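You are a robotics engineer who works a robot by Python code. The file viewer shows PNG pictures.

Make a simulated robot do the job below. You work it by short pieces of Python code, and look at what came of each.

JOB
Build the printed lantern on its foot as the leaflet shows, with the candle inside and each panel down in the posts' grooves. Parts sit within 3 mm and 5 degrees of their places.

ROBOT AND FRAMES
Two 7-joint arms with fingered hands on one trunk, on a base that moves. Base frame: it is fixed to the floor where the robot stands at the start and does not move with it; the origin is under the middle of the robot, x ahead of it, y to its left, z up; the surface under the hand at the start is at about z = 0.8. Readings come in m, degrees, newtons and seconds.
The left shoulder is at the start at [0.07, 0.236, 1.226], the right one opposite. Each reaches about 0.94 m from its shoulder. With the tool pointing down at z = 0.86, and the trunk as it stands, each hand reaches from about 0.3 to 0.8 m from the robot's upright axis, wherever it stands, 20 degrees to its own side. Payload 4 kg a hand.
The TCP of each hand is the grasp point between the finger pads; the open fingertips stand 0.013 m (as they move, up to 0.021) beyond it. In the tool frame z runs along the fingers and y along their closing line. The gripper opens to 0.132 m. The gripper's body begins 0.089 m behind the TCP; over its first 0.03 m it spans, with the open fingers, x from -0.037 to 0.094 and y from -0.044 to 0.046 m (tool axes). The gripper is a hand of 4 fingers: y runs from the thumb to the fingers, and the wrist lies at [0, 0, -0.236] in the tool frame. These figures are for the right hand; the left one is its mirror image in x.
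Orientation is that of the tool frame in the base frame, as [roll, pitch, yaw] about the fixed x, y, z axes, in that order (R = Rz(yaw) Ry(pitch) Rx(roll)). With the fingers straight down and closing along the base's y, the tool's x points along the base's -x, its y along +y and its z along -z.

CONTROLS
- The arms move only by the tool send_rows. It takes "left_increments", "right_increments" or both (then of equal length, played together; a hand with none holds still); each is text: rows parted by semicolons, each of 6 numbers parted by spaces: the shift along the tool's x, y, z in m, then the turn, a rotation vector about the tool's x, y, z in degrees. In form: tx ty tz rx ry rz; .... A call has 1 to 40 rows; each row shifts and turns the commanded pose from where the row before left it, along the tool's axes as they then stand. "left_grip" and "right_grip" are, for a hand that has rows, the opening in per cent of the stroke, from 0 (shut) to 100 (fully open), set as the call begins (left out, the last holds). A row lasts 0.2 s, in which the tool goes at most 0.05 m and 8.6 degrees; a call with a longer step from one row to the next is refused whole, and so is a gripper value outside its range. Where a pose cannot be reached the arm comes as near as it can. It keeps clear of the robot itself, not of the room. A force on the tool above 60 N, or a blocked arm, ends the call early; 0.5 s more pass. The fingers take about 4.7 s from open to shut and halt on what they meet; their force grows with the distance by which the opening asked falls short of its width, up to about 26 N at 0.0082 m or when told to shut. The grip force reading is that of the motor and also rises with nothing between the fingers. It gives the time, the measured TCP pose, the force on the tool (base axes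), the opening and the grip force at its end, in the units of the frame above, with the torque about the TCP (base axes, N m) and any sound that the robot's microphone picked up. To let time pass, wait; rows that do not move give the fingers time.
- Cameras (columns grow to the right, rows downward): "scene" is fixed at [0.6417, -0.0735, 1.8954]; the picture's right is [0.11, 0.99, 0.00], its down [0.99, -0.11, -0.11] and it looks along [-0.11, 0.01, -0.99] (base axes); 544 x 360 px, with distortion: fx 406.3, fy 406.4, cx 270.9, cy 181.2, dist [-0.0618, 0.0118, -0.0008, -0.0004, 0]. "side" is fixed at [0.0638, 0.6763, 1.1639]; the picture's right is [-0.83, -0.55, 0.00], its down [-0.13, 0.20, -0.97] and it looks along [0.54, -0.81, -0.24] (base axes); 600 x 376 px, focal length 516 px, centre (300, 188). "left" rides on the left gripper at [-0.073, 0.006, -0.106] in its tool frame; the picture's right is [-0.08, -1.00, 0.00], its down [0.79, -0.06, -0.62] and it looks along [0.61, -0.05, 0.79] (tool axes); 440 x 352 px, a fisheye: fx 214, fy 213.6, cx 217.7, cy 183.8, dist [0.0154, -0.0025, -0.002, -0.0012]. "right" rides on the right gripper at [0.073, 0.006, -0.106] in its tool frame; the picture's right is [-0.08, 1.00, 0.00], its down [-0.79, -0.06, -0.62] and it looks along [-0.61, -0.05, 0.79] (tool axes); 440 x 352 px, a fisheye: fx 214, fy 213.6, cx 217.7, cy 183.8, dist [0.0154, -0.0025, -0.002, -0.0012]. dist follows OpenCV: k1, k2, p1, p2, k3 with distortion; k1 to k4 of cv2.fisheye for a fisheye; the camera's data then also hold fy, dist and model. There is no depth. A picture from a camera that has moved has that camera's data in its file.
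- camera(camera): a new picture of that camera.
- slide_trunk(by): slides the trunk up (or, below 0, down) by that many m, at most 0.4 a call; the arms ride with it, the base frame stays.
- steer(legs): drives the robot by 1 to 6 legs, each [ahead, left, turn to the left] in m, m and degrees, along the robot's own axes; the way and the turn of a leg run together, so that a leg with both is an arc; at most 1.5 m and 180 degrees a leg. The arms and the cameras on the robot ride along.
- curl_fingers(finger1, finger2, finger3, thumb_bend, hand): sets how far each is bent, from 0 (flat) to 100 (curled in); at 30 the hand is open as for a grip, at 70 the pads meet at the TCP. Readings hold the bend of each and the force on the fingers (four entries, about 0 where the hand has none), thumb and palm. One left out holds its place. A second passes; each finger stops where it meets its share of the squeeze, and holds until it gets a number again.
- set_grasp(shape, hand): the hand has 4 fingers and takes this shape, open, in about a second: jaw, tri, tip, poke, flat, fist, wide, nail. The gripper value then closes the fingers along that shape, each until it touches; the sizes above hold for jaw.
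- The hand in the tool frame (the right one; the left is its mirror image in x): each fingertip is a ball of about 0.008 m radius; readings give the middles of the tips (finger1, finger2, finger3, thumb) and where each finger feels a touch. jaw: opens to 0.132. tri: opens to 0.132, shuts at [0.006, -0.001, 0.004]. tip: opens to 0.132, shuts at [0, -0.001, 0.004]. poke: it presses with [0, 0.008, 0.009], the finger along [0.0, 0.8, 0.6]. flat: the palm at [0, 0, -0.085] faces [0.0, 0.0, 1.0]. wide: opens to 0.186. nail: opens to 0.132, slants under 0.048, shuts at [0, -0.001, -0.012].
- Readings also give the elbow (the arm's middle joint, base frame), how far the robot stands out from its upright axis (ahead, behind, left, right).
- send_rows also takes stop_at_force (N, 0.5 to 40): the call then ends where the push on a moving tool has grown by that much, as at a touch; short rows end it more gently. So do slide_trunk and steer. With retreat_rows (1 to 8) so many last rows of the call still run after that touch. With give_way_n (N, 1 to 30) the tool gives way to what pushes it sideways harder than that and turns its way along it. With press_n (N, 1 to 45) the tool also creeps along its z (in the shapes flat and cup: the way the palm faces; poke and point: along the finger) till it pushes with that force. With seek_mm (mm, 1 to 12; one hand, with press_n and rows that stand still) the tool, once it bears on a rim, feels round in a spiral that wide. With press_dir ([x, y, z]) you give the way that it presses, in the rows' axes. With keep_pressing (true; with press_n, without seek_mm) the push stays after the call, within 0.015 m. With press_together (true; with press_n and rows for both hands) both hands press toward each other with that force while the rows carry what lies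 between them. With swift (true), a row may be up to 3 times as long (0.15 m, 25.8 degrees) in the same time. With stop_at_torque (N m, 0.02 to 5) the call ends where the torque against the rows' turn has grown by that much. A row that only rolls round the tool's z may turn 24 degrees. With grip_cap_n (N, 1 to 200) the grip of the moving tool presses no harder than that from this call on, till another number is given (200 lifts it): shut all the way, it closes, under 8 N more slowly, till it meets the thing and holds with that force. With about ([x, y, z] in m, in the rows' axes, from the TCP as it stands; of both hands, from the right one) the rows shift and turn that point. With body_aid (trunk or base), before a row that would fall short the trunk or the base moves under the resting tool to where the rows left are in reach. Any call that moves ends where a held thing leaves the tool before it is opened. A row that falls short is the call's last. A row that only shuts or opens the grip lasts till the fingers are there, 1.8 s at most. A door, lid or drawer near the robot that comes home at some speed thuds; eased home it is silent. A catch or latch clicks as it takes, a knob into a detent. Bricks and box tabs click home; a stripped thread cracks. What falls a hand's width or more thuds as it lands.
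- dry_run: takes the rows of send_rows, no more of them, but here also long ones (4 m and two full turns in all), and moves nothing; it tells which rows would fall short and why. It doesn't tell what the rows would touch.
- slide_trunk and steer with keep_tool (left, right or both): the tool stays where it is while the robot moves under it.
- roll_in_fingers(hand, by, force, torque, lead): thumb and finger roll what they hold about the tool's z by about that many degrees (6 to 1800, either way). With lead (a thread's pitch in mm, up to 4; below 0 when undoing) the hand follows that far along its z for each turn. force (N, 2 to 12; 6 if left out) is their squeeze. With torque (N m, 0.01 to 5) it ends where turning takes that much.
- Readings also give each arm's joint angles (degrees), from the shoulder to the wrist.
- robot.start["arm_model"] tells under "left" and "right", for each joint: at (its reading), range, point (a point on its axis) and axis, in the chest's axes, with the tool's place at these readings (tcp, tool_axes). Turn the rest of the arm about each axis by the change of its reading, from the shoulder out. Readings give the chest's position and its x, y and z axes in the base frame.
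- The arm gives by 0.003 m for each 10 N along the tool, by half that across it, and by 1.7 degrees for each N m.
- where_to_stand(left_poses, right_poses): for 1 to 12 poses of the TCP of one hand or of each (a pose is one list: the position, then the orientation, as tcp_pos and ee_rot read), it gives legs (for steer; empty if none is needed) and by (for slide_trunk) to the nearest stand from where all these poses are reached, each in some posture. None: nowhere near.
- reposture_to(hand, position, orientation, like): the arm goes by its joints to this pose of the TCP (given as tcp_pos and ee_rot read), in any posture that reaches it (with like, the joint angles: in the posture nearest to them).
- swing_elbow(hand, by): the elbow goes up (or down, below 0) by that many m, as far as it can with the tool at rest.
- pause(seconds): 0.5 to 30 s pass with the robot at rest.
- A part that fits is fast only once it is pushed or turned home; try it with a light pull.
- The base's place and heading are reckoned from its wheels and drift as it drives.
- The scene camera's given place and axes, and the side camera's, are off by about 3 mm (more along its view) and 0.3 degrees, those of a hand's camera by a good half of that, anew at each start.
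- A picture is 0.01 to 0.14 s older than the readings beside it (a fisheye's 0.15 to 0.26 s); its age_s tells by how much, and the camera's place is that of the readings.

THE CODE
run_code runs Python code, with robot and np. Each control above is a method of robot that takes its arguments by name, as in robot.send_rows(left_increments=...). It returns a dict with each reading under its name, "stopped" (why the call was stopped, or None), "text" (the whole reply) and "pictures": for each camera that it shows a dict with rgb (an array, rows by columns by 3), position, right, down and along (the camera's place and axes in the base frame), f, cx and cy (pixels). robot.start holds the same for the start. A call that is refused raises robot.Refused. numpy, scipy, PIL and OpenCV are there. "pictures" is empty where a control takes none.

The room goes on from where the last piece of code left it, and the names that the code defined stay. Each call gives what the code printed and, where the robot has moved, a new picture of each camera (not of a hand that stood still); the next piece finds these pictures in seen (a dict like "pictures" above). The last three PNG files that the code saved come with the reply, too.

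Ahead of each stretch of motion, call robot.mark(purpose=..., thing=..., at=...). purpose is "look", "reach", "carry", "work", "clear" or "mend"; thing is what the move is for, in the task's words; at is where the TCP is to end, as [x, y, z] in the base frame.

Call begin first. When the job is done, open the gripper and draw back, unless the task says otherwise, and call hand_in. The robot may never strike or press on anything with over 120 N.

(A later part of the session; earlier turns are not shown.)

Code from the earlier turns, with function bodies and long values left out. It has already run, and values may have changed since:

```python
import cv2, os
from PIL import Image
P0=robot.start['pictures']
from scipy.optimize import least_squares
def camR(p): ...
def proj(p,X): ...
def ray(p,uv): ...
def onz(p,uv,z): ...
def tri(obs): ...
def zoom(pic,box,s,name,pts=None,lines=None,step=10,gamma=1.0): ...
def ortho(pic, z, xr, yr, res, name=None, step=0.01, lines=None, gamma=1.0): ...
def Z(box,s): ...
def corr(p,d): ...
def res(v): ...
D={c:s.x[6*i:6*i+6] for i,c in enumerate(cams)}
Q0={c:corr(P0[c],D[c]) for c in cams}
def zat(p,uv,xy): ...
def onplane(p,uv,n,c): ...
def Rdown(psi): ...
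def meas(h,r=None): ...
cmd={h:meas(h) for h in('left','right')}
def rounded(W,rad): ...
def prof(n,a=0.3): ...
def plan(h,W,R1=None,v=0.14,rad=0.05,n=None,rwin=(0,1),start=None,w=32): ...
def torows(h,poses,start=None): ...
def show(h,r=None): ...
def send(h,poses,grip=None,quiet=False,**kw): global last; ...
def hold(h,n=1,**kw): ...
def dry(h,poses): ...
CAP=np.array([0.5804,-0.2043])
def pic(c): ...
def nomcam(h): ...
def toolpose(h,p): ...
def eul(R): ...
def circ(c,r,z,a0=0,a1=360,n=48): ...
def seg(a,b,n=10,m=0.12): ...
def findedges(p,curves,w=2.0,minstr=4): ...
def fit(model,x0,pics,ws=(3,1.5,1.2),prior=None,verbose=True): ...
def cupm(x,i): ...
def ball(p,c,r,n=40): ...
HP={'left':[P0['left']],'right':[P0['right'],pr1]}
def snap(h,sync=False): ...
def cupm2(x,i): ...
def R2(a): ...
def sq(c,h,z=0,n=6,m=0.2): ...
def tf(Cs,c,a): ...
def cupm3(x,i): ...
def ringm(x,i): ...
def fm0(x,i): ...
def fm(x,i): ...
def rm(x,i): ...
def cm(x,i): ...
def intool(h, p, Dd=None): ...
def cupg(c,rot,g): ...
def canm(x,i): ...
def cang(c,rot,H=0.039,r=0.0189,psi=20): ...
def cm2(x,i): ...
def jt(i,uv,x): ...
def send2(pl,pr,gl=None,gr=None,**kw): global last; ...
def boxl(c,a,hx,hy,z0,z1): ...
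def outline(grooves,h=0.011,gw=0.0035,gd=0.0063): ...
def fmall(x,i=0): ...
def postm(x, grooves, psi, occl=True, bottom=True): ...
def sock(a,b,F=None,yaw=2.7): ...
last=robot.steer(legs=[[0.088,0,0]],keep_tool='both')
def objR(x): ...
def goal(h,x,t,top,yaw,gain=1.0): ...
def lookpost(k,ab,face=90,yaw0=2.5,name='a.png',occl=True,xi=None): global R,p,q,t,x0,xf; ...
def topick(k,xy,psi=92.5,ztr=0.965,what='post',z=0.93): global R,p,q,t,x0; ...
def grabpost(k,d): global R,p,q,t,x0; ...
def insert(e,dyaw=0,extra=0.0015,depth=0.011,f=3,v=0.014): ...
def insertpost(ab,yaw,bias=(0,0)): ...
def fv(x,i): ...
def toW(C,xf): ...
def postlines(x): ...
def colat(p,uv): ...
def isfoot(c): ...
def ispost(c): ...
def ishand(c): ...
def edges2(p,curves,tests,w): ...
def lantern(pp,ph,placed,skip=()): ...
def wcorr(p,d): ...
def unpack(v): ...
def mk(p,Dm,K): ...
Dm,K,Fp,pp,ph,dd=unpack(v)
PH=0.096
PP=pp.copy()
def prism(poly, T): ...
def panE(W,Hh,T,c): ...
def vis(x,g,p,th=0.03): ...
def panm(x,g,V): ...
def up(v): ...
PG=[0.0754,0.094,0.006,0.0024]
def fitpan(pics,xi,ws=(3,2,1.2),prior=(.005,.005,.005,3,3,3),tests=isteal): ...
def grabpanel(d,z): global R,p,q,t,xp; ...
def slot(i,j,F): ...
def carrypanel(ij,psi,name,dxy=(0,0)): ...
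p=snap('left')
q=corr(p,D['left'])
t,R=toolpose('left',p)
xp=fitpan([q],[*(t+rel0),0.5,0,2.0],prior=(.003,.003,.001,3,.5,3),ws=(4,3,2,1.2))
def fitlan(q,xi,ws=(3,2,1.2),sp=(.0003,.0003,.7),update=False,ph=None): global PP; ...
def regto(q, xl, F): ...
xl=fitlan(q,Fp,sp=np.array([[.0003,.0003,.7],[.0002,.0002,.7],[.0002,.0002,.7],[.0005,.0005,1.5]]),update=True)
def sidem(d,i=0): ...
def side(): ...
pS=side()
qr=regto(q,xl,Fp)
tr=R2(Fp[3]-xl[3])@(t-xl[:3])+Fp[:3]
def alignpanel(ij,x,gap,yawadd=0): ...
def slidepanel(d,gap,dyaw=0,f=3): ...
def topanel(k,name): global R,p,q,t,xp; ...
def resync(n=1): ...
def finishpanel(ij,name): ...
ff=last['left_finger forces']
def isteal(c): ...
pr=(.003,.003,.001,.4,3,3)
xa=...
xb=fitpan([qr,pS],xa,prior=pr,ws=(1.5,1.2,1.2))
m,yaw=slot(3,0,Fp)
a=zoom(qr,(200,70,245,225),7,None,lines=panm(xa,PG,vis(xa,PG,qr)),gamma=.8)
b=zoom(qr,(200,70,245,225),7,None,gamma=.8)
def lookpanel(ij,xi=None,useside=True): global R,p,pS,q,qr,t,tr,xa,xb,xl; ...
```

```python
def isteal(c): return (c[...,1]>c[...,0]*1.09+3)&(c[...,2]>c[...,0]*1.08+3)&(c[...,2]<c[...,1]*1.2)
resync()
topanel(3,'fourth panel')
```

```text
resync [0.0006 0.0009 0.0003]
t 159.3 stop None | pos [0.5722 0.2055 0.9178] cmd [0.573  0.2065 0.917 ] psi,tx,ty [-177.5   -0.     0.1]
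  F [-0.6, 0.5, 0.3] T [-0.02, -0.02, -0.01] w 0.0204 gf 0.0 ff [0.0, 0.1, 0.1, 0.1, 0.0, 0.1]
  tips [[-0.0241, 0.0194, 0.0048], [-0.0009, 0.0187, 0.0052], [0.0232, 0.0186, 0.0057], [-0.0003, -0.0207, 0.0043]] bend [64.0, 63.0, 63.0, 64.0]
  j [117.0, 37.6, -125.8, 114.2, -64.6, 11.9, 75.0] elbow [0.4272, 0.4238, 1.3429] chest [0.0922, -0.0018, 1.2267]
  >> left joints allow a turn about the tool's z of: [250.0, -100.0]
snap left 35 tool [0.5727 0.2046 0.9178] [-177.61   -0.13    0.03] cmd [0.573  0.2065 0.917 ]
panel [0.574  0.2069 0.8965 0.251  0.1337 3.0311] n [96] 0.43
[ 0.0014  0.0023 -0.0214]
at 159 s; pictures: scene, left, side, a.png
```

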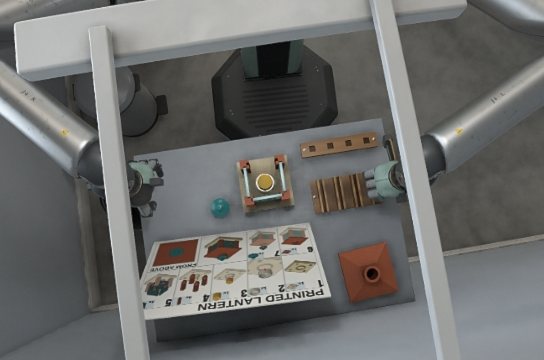

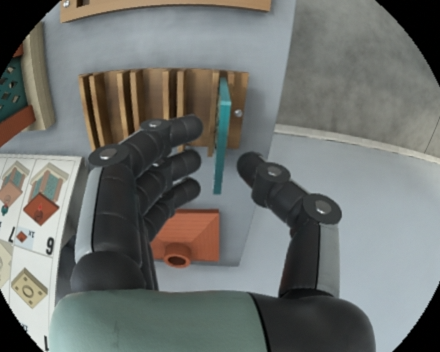

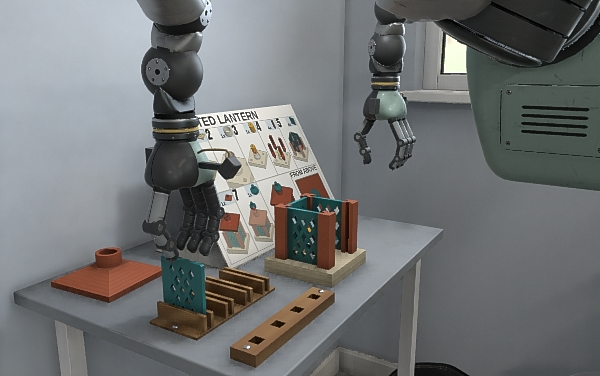

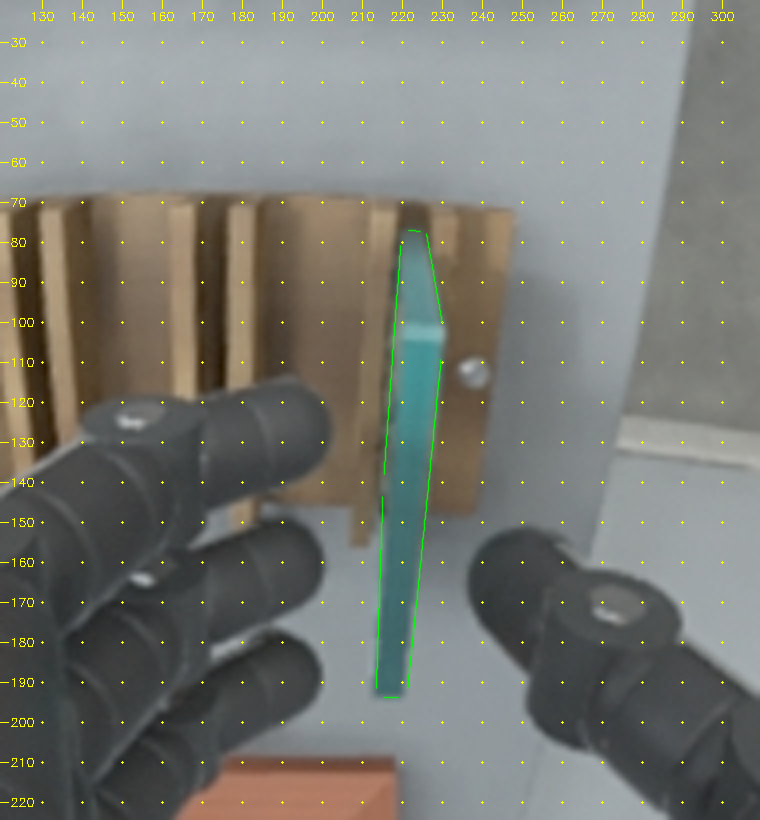

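```python
grabpanel(np.array([0.0006,0.0016]),0.891)
ff=last['left_finger forces']
if min(ff[0],ff[2],ff[4])>2:
    resync(); rel0=R2(-90)@(xp[:3]-t)
    carrypanel((2,1),91.8,'fourth panel',dxy=(-0.0005,-0.001))
    lookpanel((2,1),xi=[*rel0,0,-1.8,92.2]); os.rename('a.png','b.png')
```

```text
t 162.2 stop None | pos [0.5738 0.2087 0.891 ] cmd [0.5736 0.2081 0.891 ] psi,tx,ty [-177.6   -0.     0. ]
  F [0.2, 0.4, -0.8] T [0.01, -0.05, 0.01] w 0.0019 gf 14.1 ff [4.6, 3.5, 5.1, 0.0, 12.9, 0.0]
  tips [[-0.0231, 0.009, 0.0052], [0.0, 0.009, 0.0052], [0.0229, 0.0079, 0.0059], [0.0005, -0.01, 0.003]] bend [69.0, 70.0, 70.0, 69.0]
  j [113.7, 37.5, -126.7, 113.2, -62.8, 8.8, 74.2] elbow [0.4296, 0.428, 1.3318] chest [0.0923, -0.002, 1.2267]
  >> left_mean force: [-0.06, -0.01, 0.07]
  >> left_touch: [[-0.0234, 0.0027, 0.0056], [-0.0002, 0.0029, 0.0043], [0.0231, 0.0027, 0.0054], [-0.0008, -0.0032, 0.0028]]
  >> right_mean force: [0.05, -0.23, -0.02]
  >> left joints allow a turn about the tool's z of: [250.0, -100.0]
snap left 36 tool [0.5723 0.2082 0.8916] [-177.65   -0.24    0.07] cmd [0.5736 0.2081 0.891 ]
panel [ 0.5732  0.209   0.8966 -0.2358  0.132   3.6209] n [76] 0.4
[0.0009 0.0008 0.005 ]
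resync [-0.0006  0.0003  0.0003]
24 every row is in reach
t 167.5 stop None | pos [ 0.4858 -0.0794  1.0178] cmd [ 0.4863 -0.0799  1.018 ] psi,tx,ty [92.2  -0.2  -0.11]
  F [0.3, -0.7, -0.5] T [0.0, -0.04, 0.0] w 0.0014 gf 13.8 ff [4.9, 3.1, 5.4, 0.1, 13.4, 0.1]
  tips [[-0.0231, 0.009, 0.0052], [0.0, 0.009, 0.0052], [0.0234, 0.0081, 0.0046], [-0.0005, -0.01, 0.0042]] bend [69.0, 70.0, 70.0, 70.0]
  j [127.8, -1.3, -109.1, 107.5, -58.9, 29.8, 23.0] elbow [0.4363, 0.1975, 1.4299] chest [0.0911, -0.0037, 1.2271]
  >> left_touch: [[-0.0242, 0.0024, 0.0041], [0.0001, 0.0026, 0.0048], [0.0236, 0.0022, 0.005], [0.0004, -0.0033, 0.0043]]
  >> left joints allow a turn about the tool's z of: [210.0, -150.0]
snap left 37 tool [ 0.4868 -0.0799  1.0179] [92.15 -0.13 -0.15] cmd [ 0.4863 -0.0799  1.018 ]
lantern [ 0.5318 -0.079   0.8231  2.6522] n 152 0.19 pp [[-0.0002, -0.0003, -0.1491], [-0.0003, 0.0006, 0.2476], [0.0004, -0.0001, -0.3131], [-0.0006, 0.0001, -0.5075]]
panel [ 0.4869 -0.0793  1.0232 -0.1571 -1.9743 93.7976] n [84, 96] 0.2
panel [ 0.487  -0.0798  1.0227 -0.0155 -1.9174 93.7316] n [85] 0.19
panel [ 0.4869 -0.0793  1.0232 -0.1566 -1.973  93.8012] n [84, 96] 0.2
bottom-slot [ 0.0025 -0.      0.0099] top [-0.0007  0.      0.1999] dyaw 1.69
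bottom-slot [0.0025 0.0003 0.0104] top [-0.0007  0.0006  0.2003] dyaw 1.76
at 168 s; pictures: scene, left, side, b.png
```

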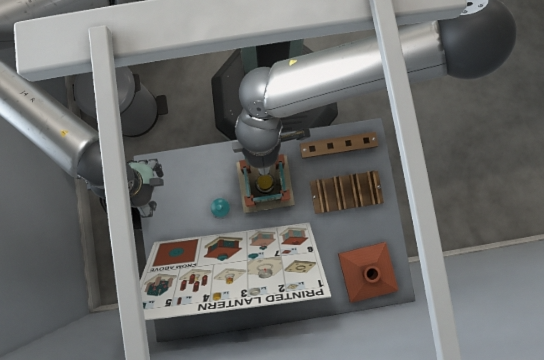

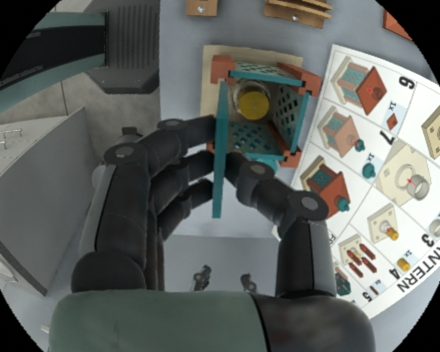

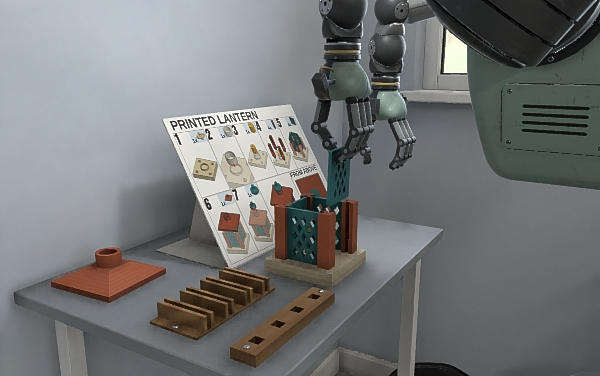

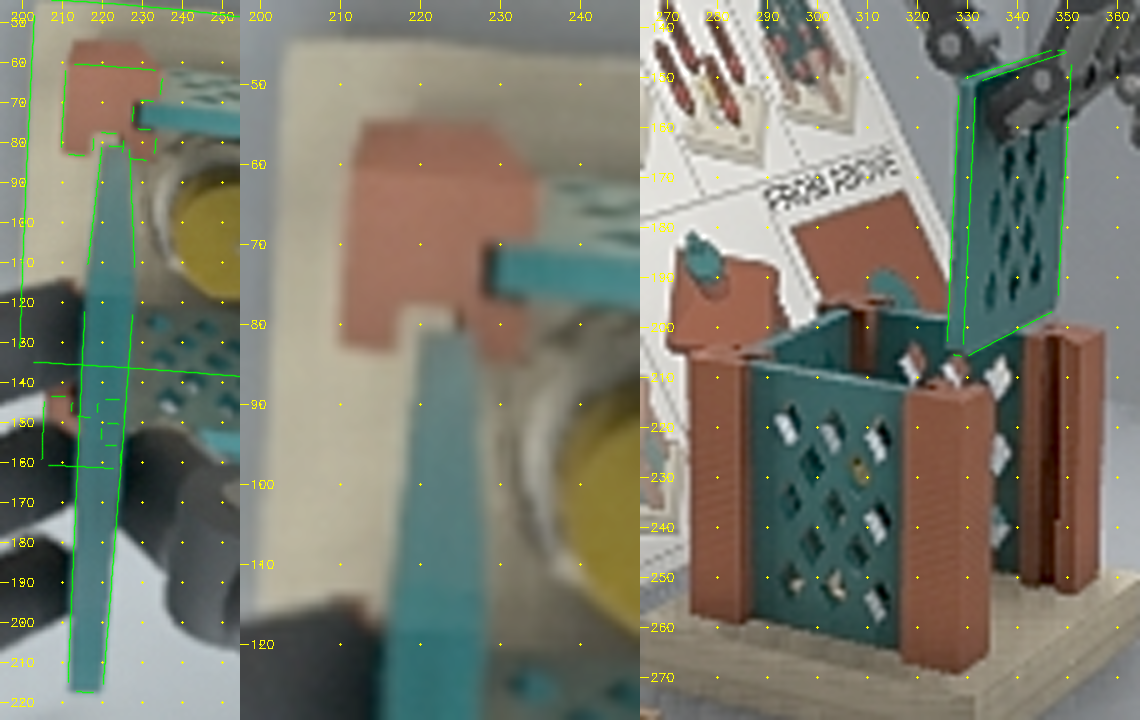

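```python
finishpanel((2,1),'fourth panel')
```

```text
step [ 0.0005 -0.0003 -0.0071] [90.0781  0.1445  1.9417]
snap left 38 tool [ 0.4866 -0.08    1.0115] [90.14  0.22  1.88] cmd [ 0.4869 -0.0802  1.0109]
lantern [ 0.5312 -0.078   0.8232  2.7   ] n 103 0.22 pp [[-0.0001, -0.0003, 0.0255], [-0.0003, 0.0006, 0.1483], [0.0003, 0.0, -0.1332], [-0.0007, 0.0001, -0.4206]]
panel [ 0.4875 -0.0807  1.0164  0.025  -0.0936 91.6649] n [87] 0.19
panel [ 0.4875 -0.0805  1.0165  0.1349 -0.1564 91.7518] n [87, 102] 0.22
bottom-slot [ 0.     -0.0008  0.0036] top [-0.0001 -0.0008  0.1936] dyaw -0.38
bottom-slot [ 0.0002 -0.0004  0.0037] top [-0.0001 -0.0006  0.1937] dyaw -0.29
t 174.2 stop stopped in row 25 (left hand): the force on the tool changed by as much as was asked; the commanded pose now lies on the row's line, as far along as the tool got | pos [ 0.4877 -0.0801  0.9115] cmd [ 0.4877 -0.0801  0.9115] psi,tx,ty [90.31  0.19  1.8 ]
  F [0.4, -0.1, -0.7] T [0.03, -0.01, 0.0] w 0.0 gf 14.0 ff [5.1, 3.0, 5.4, 0.1, 13.2, 0.0]
  tips [[-0.0231, 0.009, 0.0052], [0.0, 0.009, 0.0052], [0.0234, 0.0081, 0.0046], [-0.0005, -0.01, 0.0042]] bend [69.0, 70.0, 70.0, 70.0]
  j [116.8, -5.8, -117.5, 104.9, -53.8, 20.0, 20.5] elbow [0.4668, 0.1706, 1.3668] chest [0.0912, -0.0037, 1.2266]
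  >> left_touch: [[-0.0232, 0.0015, 0.0042], [-0.0002, 0.003, 0.0047], [0.0224, 0.0025, 0.004], [-0.0003, -0.0032, 0.0037]]
  >> left joints allow a turn about the tool's z of: [140.0, -160.0]
  >> stopped in row 25 (left hand): the force on the tool changed by as much as was asked; the commanded pose now lies on the row's line, as far along as the tool got
snap left 39 tool [ 0.4874 -0.0797  0.9126] [90.22  0.28  1.78] cmd [ 0.4877 -0.0801  0.9115]
lantern [ 0.5316 -0.0781  0.8241  2.6283] n 150 0.2 pp [[-0.0002, -0.0003, 0.0044], [-0.0005, 0.0007, -0.0068], [0.0003, -0.0001, -0.3574], [-0.0005, -0.0, -0.3155]]
panel [ 0.488  -0.0803  0.9166  0.0015 -0.0005 91.7637] n [6] 0.08
bottom-slot [ 0.0004 -0.0004 -0.0962] top [ 0.0004 -0.0004  0.0938] dyaw -0.28
bottom-slot [ 0.0004 -0.0004 -0.0962] top [ 0.0004 -0.0004  0.0938] dyaw -0.28
at 174 s; pictures: scene, left, side, b.png, a.png
```

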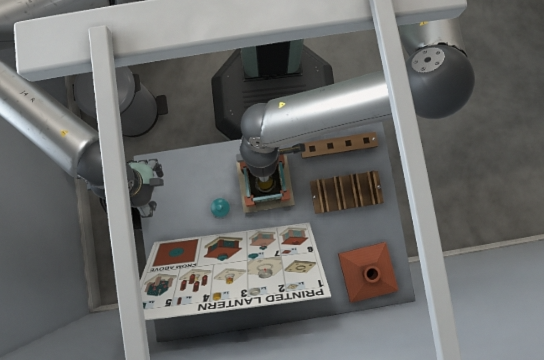

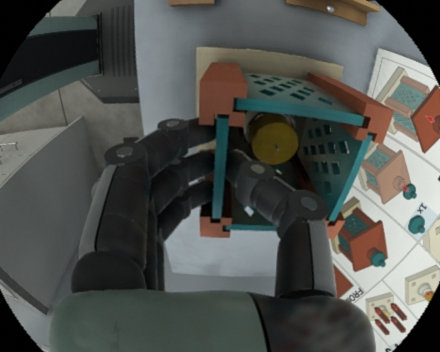

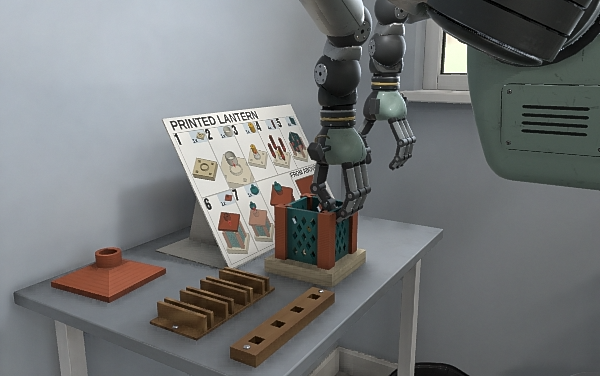

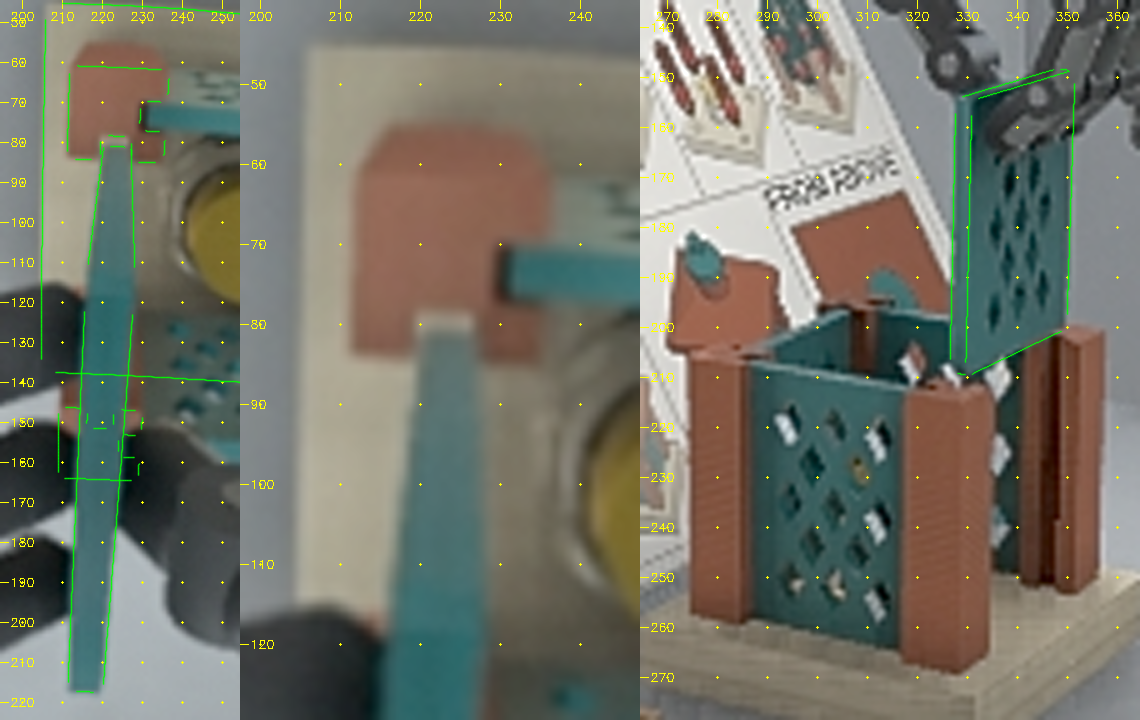

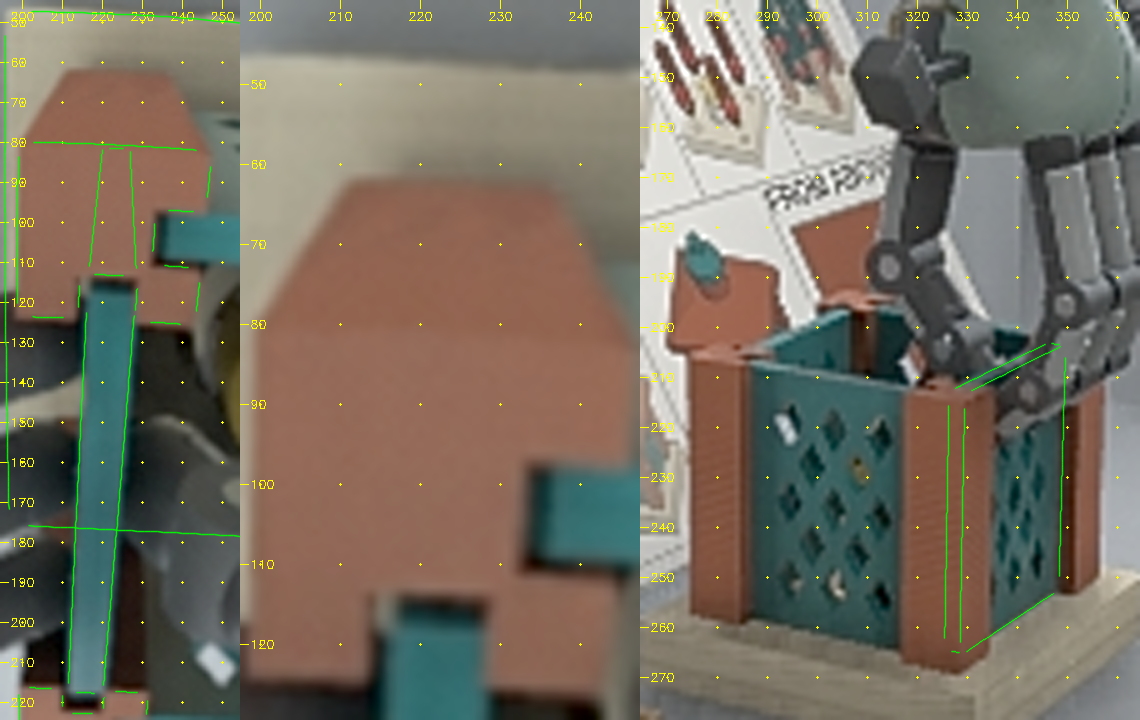

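```python
def roofE(g):
    A,e,B,hb,ro,ri,ht=g
    S=[(1,1),(-1,1),(-1,-1),(1,-1)]; E=[]
    side_n=[np.array(a,float) for a in([0,1,0],[-1,0,0],[0,-1,0],[1,0,0])]
    sl=[(n*(hb-e)+[0,0,A-B])/np.hypot(hb-e,A-B) for n in side_n]
    for i in range(4):
        a,b=np.array(S[i]),np.array(S[(i+1)%4]); j=(i+1)%4
        E+=[(np.r_[a*A,0],np.r_[b*A,0],side_n[i],np.array([0,0,-1.])),(np.r_[a*A,e],np.r_[b*A,e],side_n[i],sl[i]),(np.r_[b*A,e],np.r_[b*B,hb],sl[i],sl[j])]
    return E
def roofvis(x,g,p):
    o=objR(x).inv().apply(p['position']-x[:3]); out=[]
    for k,(a,b,n1,n2) in enumerate(roofE(g)):
        d=o-(a+b)/2; d/=np.linalg.norm(d)
        if max(n1@d,n2@d)>0.15: out.append(k)
    return out,np.degrees(np.arctan2(o[1],o[0]))
def roofm(x,g,V):
    E=roofE(g); R=objR(x); a=V[1]
    Cs=[seg(E[k][0],E[k][1],24 if k%3<2 else 8,0.04) for k in V[0]]+[circ((0,0),g[4],g[6],n=36),circ((0,0),g[5],g[6],n=30),circ((0,0),g[4],g[3],a-70,a+70,12)]
    return [R.apply(C)+x[:3] for C in Cs]
def isroof(c): return (c[...,0]>45)&(c[...,0]>1.2*c[...,1])
def edgesroof(a,Cs,w):
    out=[]
    for e,n,ok in findedges(a,Cs,w):
        c1,c2=colat(a,e+2*n),colat(a,e-2*n); out.append((e,n,ok&(isroof(c1)|isroof(c2))))
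    return [np.concatenate(z) for z in zip(*out)]
pics=[corr(HP['left'][i],D['left']) for i in(25,30,20,35,12)]+[Q0['side'],Q0['scene']]
RG=np.array([0.066,0.007,0.024,0.027,0.021,0.0145,0.0485]); xr=np.array([0.7945,0.169,0.7995,0,0,7.2])
VV=[roofvis(xr,RG,a) for a in pics]; v=np.r_[xr[:2],7.2,RG,np.zeros(3*len(pics))]
def up(v): return np.r_[v[:2],0.7995,0,0,v[2]],v[3:10],v[10:].reshape(-1,3)
for w in(2,1.5,1.0):
    x,g,d3=up(v); EE=[edgesroof(a,[C+d for C in roofm(x,g,V)],w) for a,V,d in zip(pics,VV,d3)]
    def f(v):
        x,g,d3=up(v); r=[]
        for a,V,d,(e,n,ok) in zip(pics,VV,d3,EE):
            z=((proj(a,np.concatenate(roofm(x,g,V))+d)-e)*n).sum(1)[ok]/0.3; r.append(z/(1+z*z)**.3*0.6)
        return np.concatenate(r+[d3.ravel()/0.0009])
    v=least_squares(f,v,x_scale='jac',max_nfev=15).x
xr,RG,d3=up(v); print(xr,RG,d3,sep='\n')
ims=[]
for j in(0,4,5,6):
    Cs=[C+d3[j] for C in roofm(xr,RG,VV[j])]; uv=proj(pics[j],np.concatenate(Cs)); m=((uv.min(0)+uv.max(0))/2).astype(int); m[0]=min(m[0],pics[j]['rgb'].shape[1]-62)
    ims.append(zoom(pics[j],(m[0]-62,m[1]-42,m[0]+62,m[1]+42),5,None,lines=Cs,gamma=.7))
Image.fromarray(np.vstack([np.hstack(ims[:2]),np.hstack(ims[2:])])).save('a.png')
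ims=[]
for a in(HP['right'][3],HP['right'][4],HP['right'][8],HP['left'][19],P0['side'],HP['right'][11]):
    m=proj(a,np.r_[CAP,0.822]).astype(int); ims.append(zoom(a,(m[0]-35,m[1]-35,m[0]+35,m[1]+35),6,None,gamma=.7))
Image.fromarray(np.vstack([np.hstack(ims[:3]),np.hstack(ims[3:])])).save('b.png')
zoom(HP['right'][9],(30,190,290,305),5,'c.png');
```

```text
[0.7933 0.1675 0.7995 0.     0.     7.1805]
[0.0657 0.0095 0.0296 0.0291 0.0208 0.0139 0.0511]
[[-0.0004 -0.     -0.0023]
 [-0.0005 -0.0013 -0.0001]
 [-0.0013 -0.0021 -0.0026]
 [ 0.0005 -0.001  -0.0002]
 [ 0.0002  0.001  -0.0016]
 [ 0.0002  0.0024 -0.0022]
 [ 0.0012  0.001   0.0009]]
at 174 s; pictures: a.png, b.png, c.png
```

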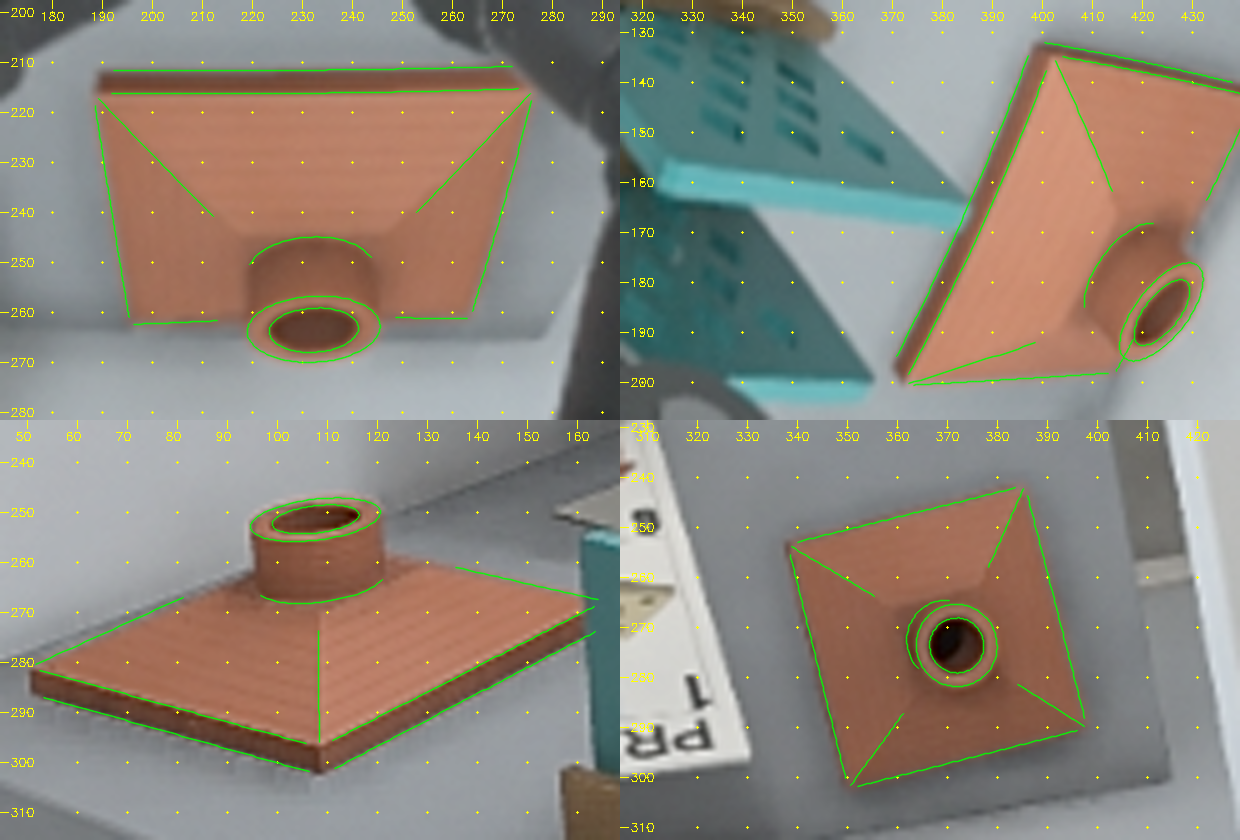

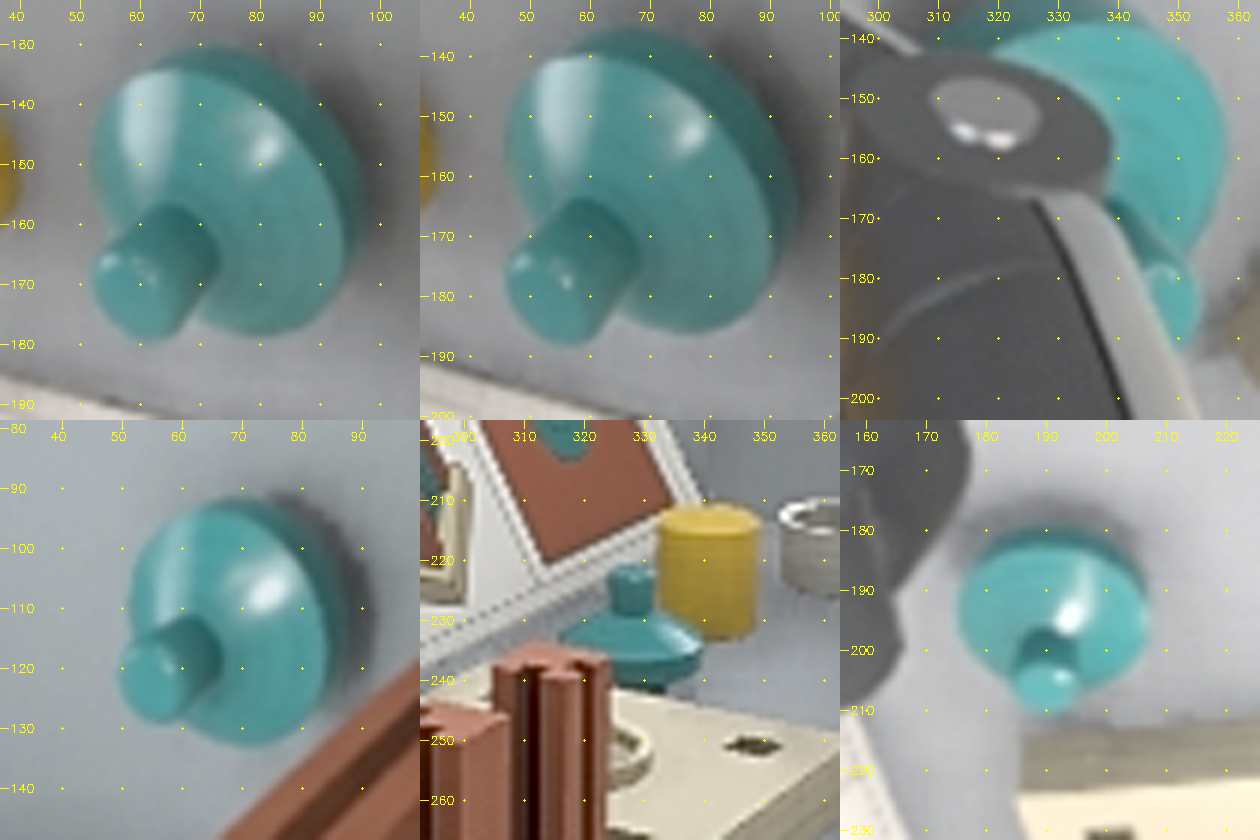

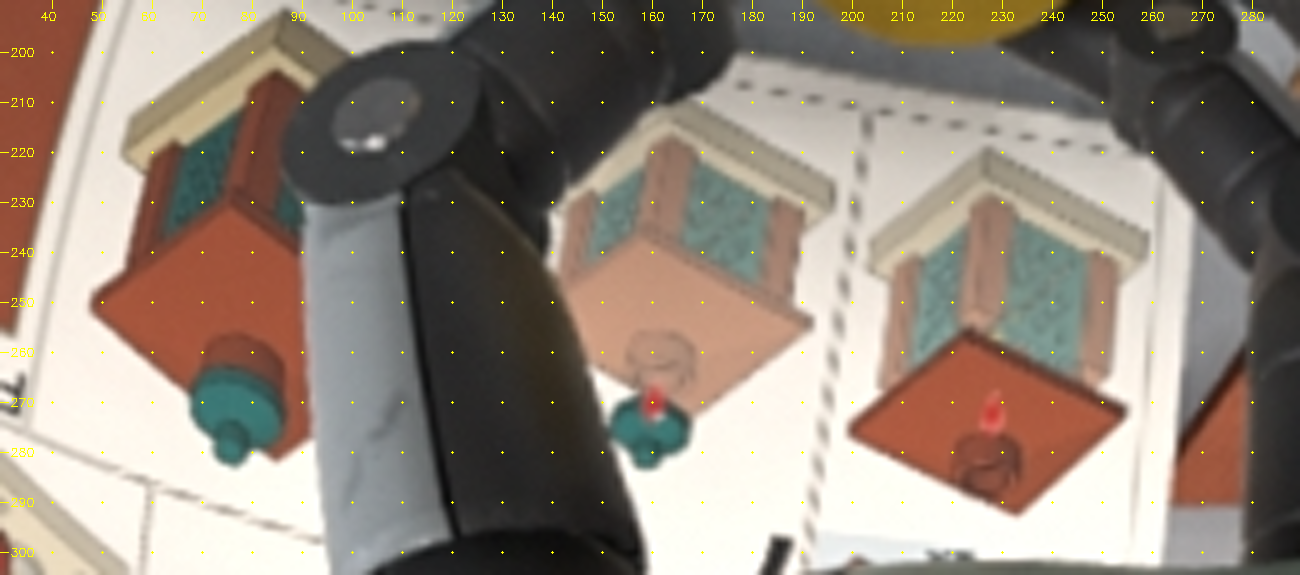

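```python
resync(); c=cmd['left'][0].copy(); RF=np.array([0.7935,0.167])
ps=[(c+[0,0,z],cmd['left'][1]) for z in(0.003,0.010)]
ps+=plan('left',[[c[0],c[1],0.965],[0.61,0.155,0.965],[*RF,0.945],[*RF,0.875]],Rdown(97.2),v=0.14,rad=[0.03,0.09,0.05],rwin=(0.08,0.9),start=ps[-1])
more=[(np.r_[RF+[0.003,0],0.842],Rdown(97.2)),(np.r_[RF,0.90],Rdown(97.2)),(np.array([0.75,0.167,0.97]),Rdown(97.2)),(np.array([0.6,0.14,0.99]),Rdown(95)),(np.array([0.532,-0.078,0.99]),Rdown(92.6))]
tx=robot.dry_run(left_increments=torows('left',ps+more))['text'].split('\n')[0]; print(len(ps),tx)
if 'short' not in tx:
    robot.mark(purpose='clear',thing='fourth panel',at=[c[0],c[1],0.95])
    hold('left',1,grip=0.020,quiet=True)
    robot.mark(purpose='reach',thing='roof',at=[*RF,0.844])
    send('left',ps+[ps[-1]],grip=0.060)
    p=snap('left'); q=corr(p,D['left']); t,R=toolpose('left',p)
    zoom(q,(100,20,340,240),4,'a.png',lines=roofm(xr-[0,0,.0012,0,0,0],RG,roofvis(xr,RG,q)),gamma=.7,step=20)
    zoom(pic('scene'),(225,140,305,220),9,'b.png',gamma=.7)
    zoom(pic('side'),(255,180,375,290),7,'c.png',gamma=.7)
```

```text
resync [-0.0002  0.0002  0.0006]
21 every row is in reach
t 180.5 stop None | pos [0.7933 0.1658 0.8743] cmd [0.7935 0.167  0.875 ] psi,tx,ty [97.2  -0.1  -0.01]
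  F [-0.6, -0.1, -0.1] T [0.01, -0.03, 0.0] w 0.0593 gf 0.1 ff [0.1, 0.0, 0.1, 0.1, 0.0, 0.0]
  tips [[-0.0234, 0.0374, 0.0045], [0.0003, 0.0376, 0.0052], [0.0228, 0.0372, 0.0051], [0.0005, -0.0391, 0.0034]] bend [52.0, 52.0, 52.0, 52.0]
  j [97.9, 3.7, -133.7, 41.1, -64.4, 36.9, -39.8] elbow [0.5041, 0.2359, 1.2515] chest [0.092, -0.0034, 1.2267]
  >> left joints allow a turn about the tool's z of: [140.0, -230.0]
snap left 40 tool [0.7946 0.1684 0.8751] [97.31  0.03  0.06] cmd [0.7935 0.167  0.875 ]
at 181 s; pictures: scene, left, side, a.png, b.png, c.png
```

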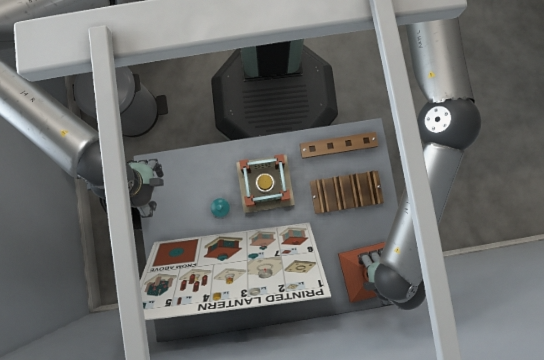

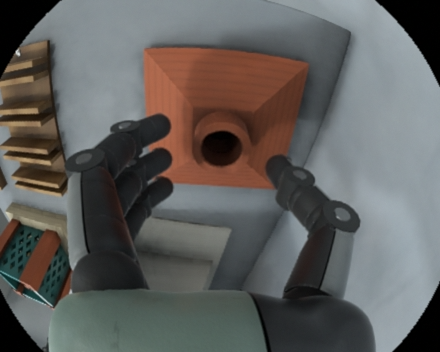

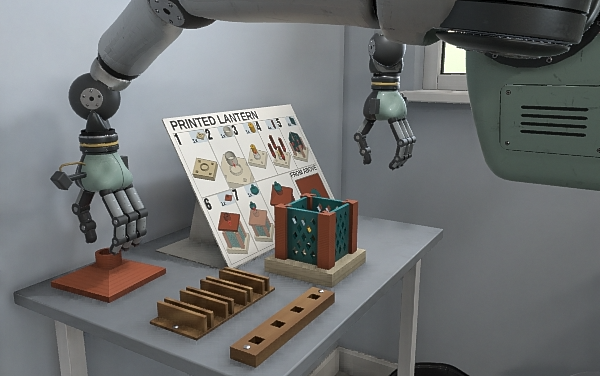

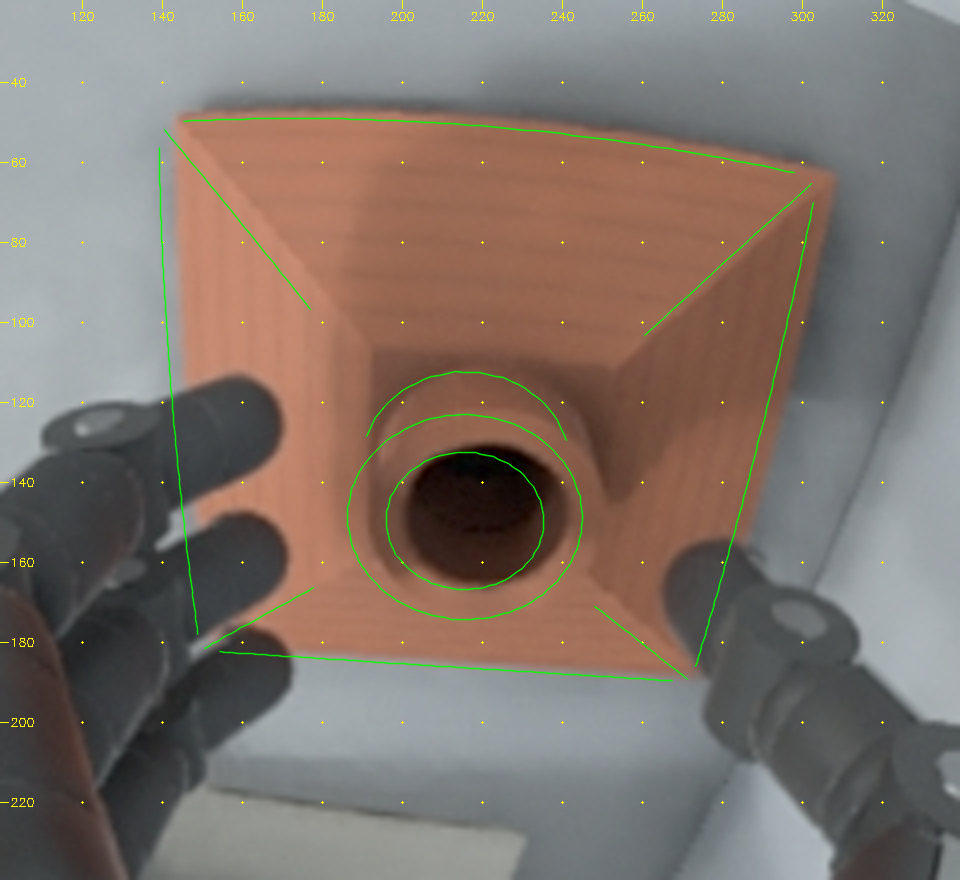

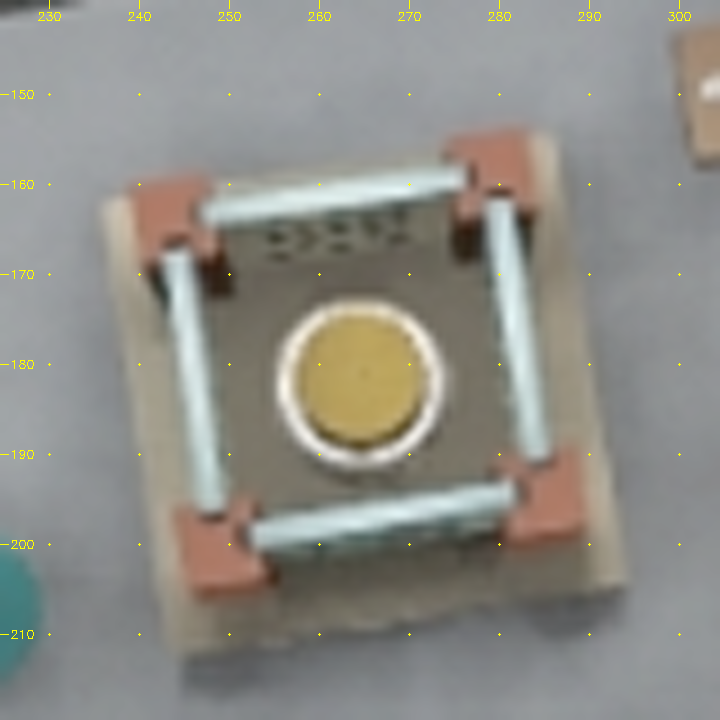

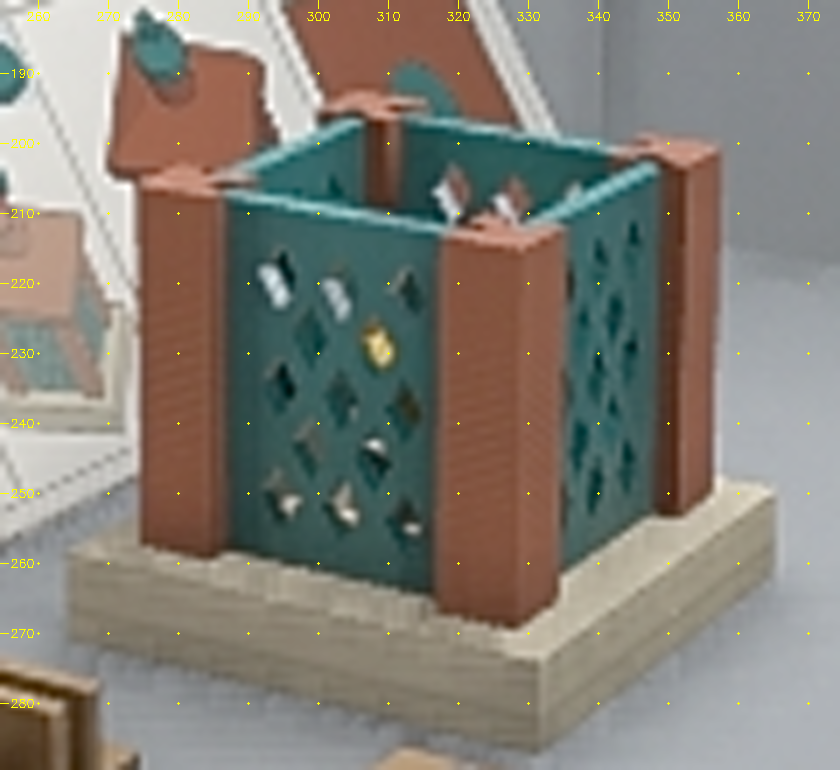

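```python
RG[2]=0.024
def fitroof(pics,xi,ws=(3,2,1.2),prior=(.005,.005,.003,1,1,3),geo=False):
    global RG
    x=np.r_[xi,RG] if geo else np.array(xi,float); x00=x.copy(); pr=np.r_[prior,.0004,.001,.002,.002,.001,.001,.002] if geo else np.array(prior)
    G=lambda x:(x[6:] if geo else RG)
    for w in ws:
        VV=[roofvis(x,G(x),a) for a in pics]; EE=[edgesroof(a,roofm(x,G(x),V),w) for a,V in zip(pics,VV)]
        def f(x):
            r=[]
            for a,V,(e,n,ok) in zip(pics,VV,EE):
                z=((proj(a,np.concatenate(roofm(x,G(x),V)))-e)*n).sum(1)[ok]/0.3; r.append(z/(1+z*z)**.3*0.6)
            return np.concatenate(r+[(x-x00)/pr])
        s=least_squares(f,x,x_scale='jac',max_nfev=15); x=s.x
    print('roof',x,[int(e[2].sum()) for e in EE],np.median(np.abs(s.fun)).round(2))
    if geo: RG=x[6:]
    return x[:6]
xr=fitroof([q],[0.7968,0.169,0.7983,0,0,7.2],prior=(.005,.005,.001,.1,.1,3),geo=True)
d=xr[:3]+[0,0,RG[6]]-t; print(d)
if np.abs(d[:2]).max()<0.005:
    c=cmd['left'][0]; tg=c[:2]+d[:2]; z=c[2]+d[2]-0.005
    send('left',plan('left',[[*tg,0.868],[*tg,z]],v=0.035,rad=0.005),quiet=True)
    hold('left',1,grip=0.0,grip_cap_n=18)
    p=snap('left'); q=corr(p,D['left']); t,R=toolpose('left',p)
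    xr=fitroof([q],[*t[:2],t[2]+0.005-RG[6],0,0,7.2]); print(xr[:3]-t)
    zoom(q,(100,20,340,240),4,'a.png',lines=roofm(xr,RG,roofvis(xr,RG,q)),gamma=.7,step=20)
```

```text
roof [ 0.7968  0.1695  0.7986  0.0474 -0.0059  7.301   0.0658  0.0095  0.0233  0.0301  0.0209  0.0144  0.0512] [169] 0.22
[ 0.0021  0.0012 -0.0254]
t 184.7 stop None | pos [0.7941 0.1693 0.8448] cmd [0.7956 0.1682 0.8446] psi,tx,ty [97.2  -0.11  0.09]
  F [-0.5, -0.2, 0.2] T [-0.06, 0.02, -0.06] w 0.0285 gf 13.6 ff [4.1, 4.9, 5.7, 0.0, 12.3, 0.1]
  tips [[-0.0233, 0.0116, 0.0041], [0.0001, 0.0277, 0.0048], [0.0224, 0.0147, 0.005], [-0.001, -0.0278, 0.0026]] bend [68.0, 59.0, 66.0, 59.0]
  j [94.2, 2.2, -135.4, 37.2, -62.0, 37.5, -39.8] elbow [0.5044, 0.2246, 1.2326] chest [0.0919, -0.0033, 1.2267]
  >> left_mean force: [-0.68, 0.03, 0.84]
  >> left_touch: [[-0.0172, 0.0097, 0.0038], [0.0012, 0.0208, 0.0056], [0.0183, 0.0113, 0.0045], [0.0005, -0.0203, 0.0031]]
  >> right_mean force: [0.06, 0.18, -0.05]
  >> left joints allow a turn about the tool's z of: [140.0, -230.0]
snap left 41 tool [0.7958 0.1691 0.8449] [97.19  0.03  0.17] cmd [0.7956 0.1682 0.8446]
roof [0.7962 0.1691 0.7988 0.0453 0.0865 7.1823] [146] 0.37
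[ 0.0004 -0.0001 -0.0461]
at 185 s; pictures: scene, left, side, a.png
```

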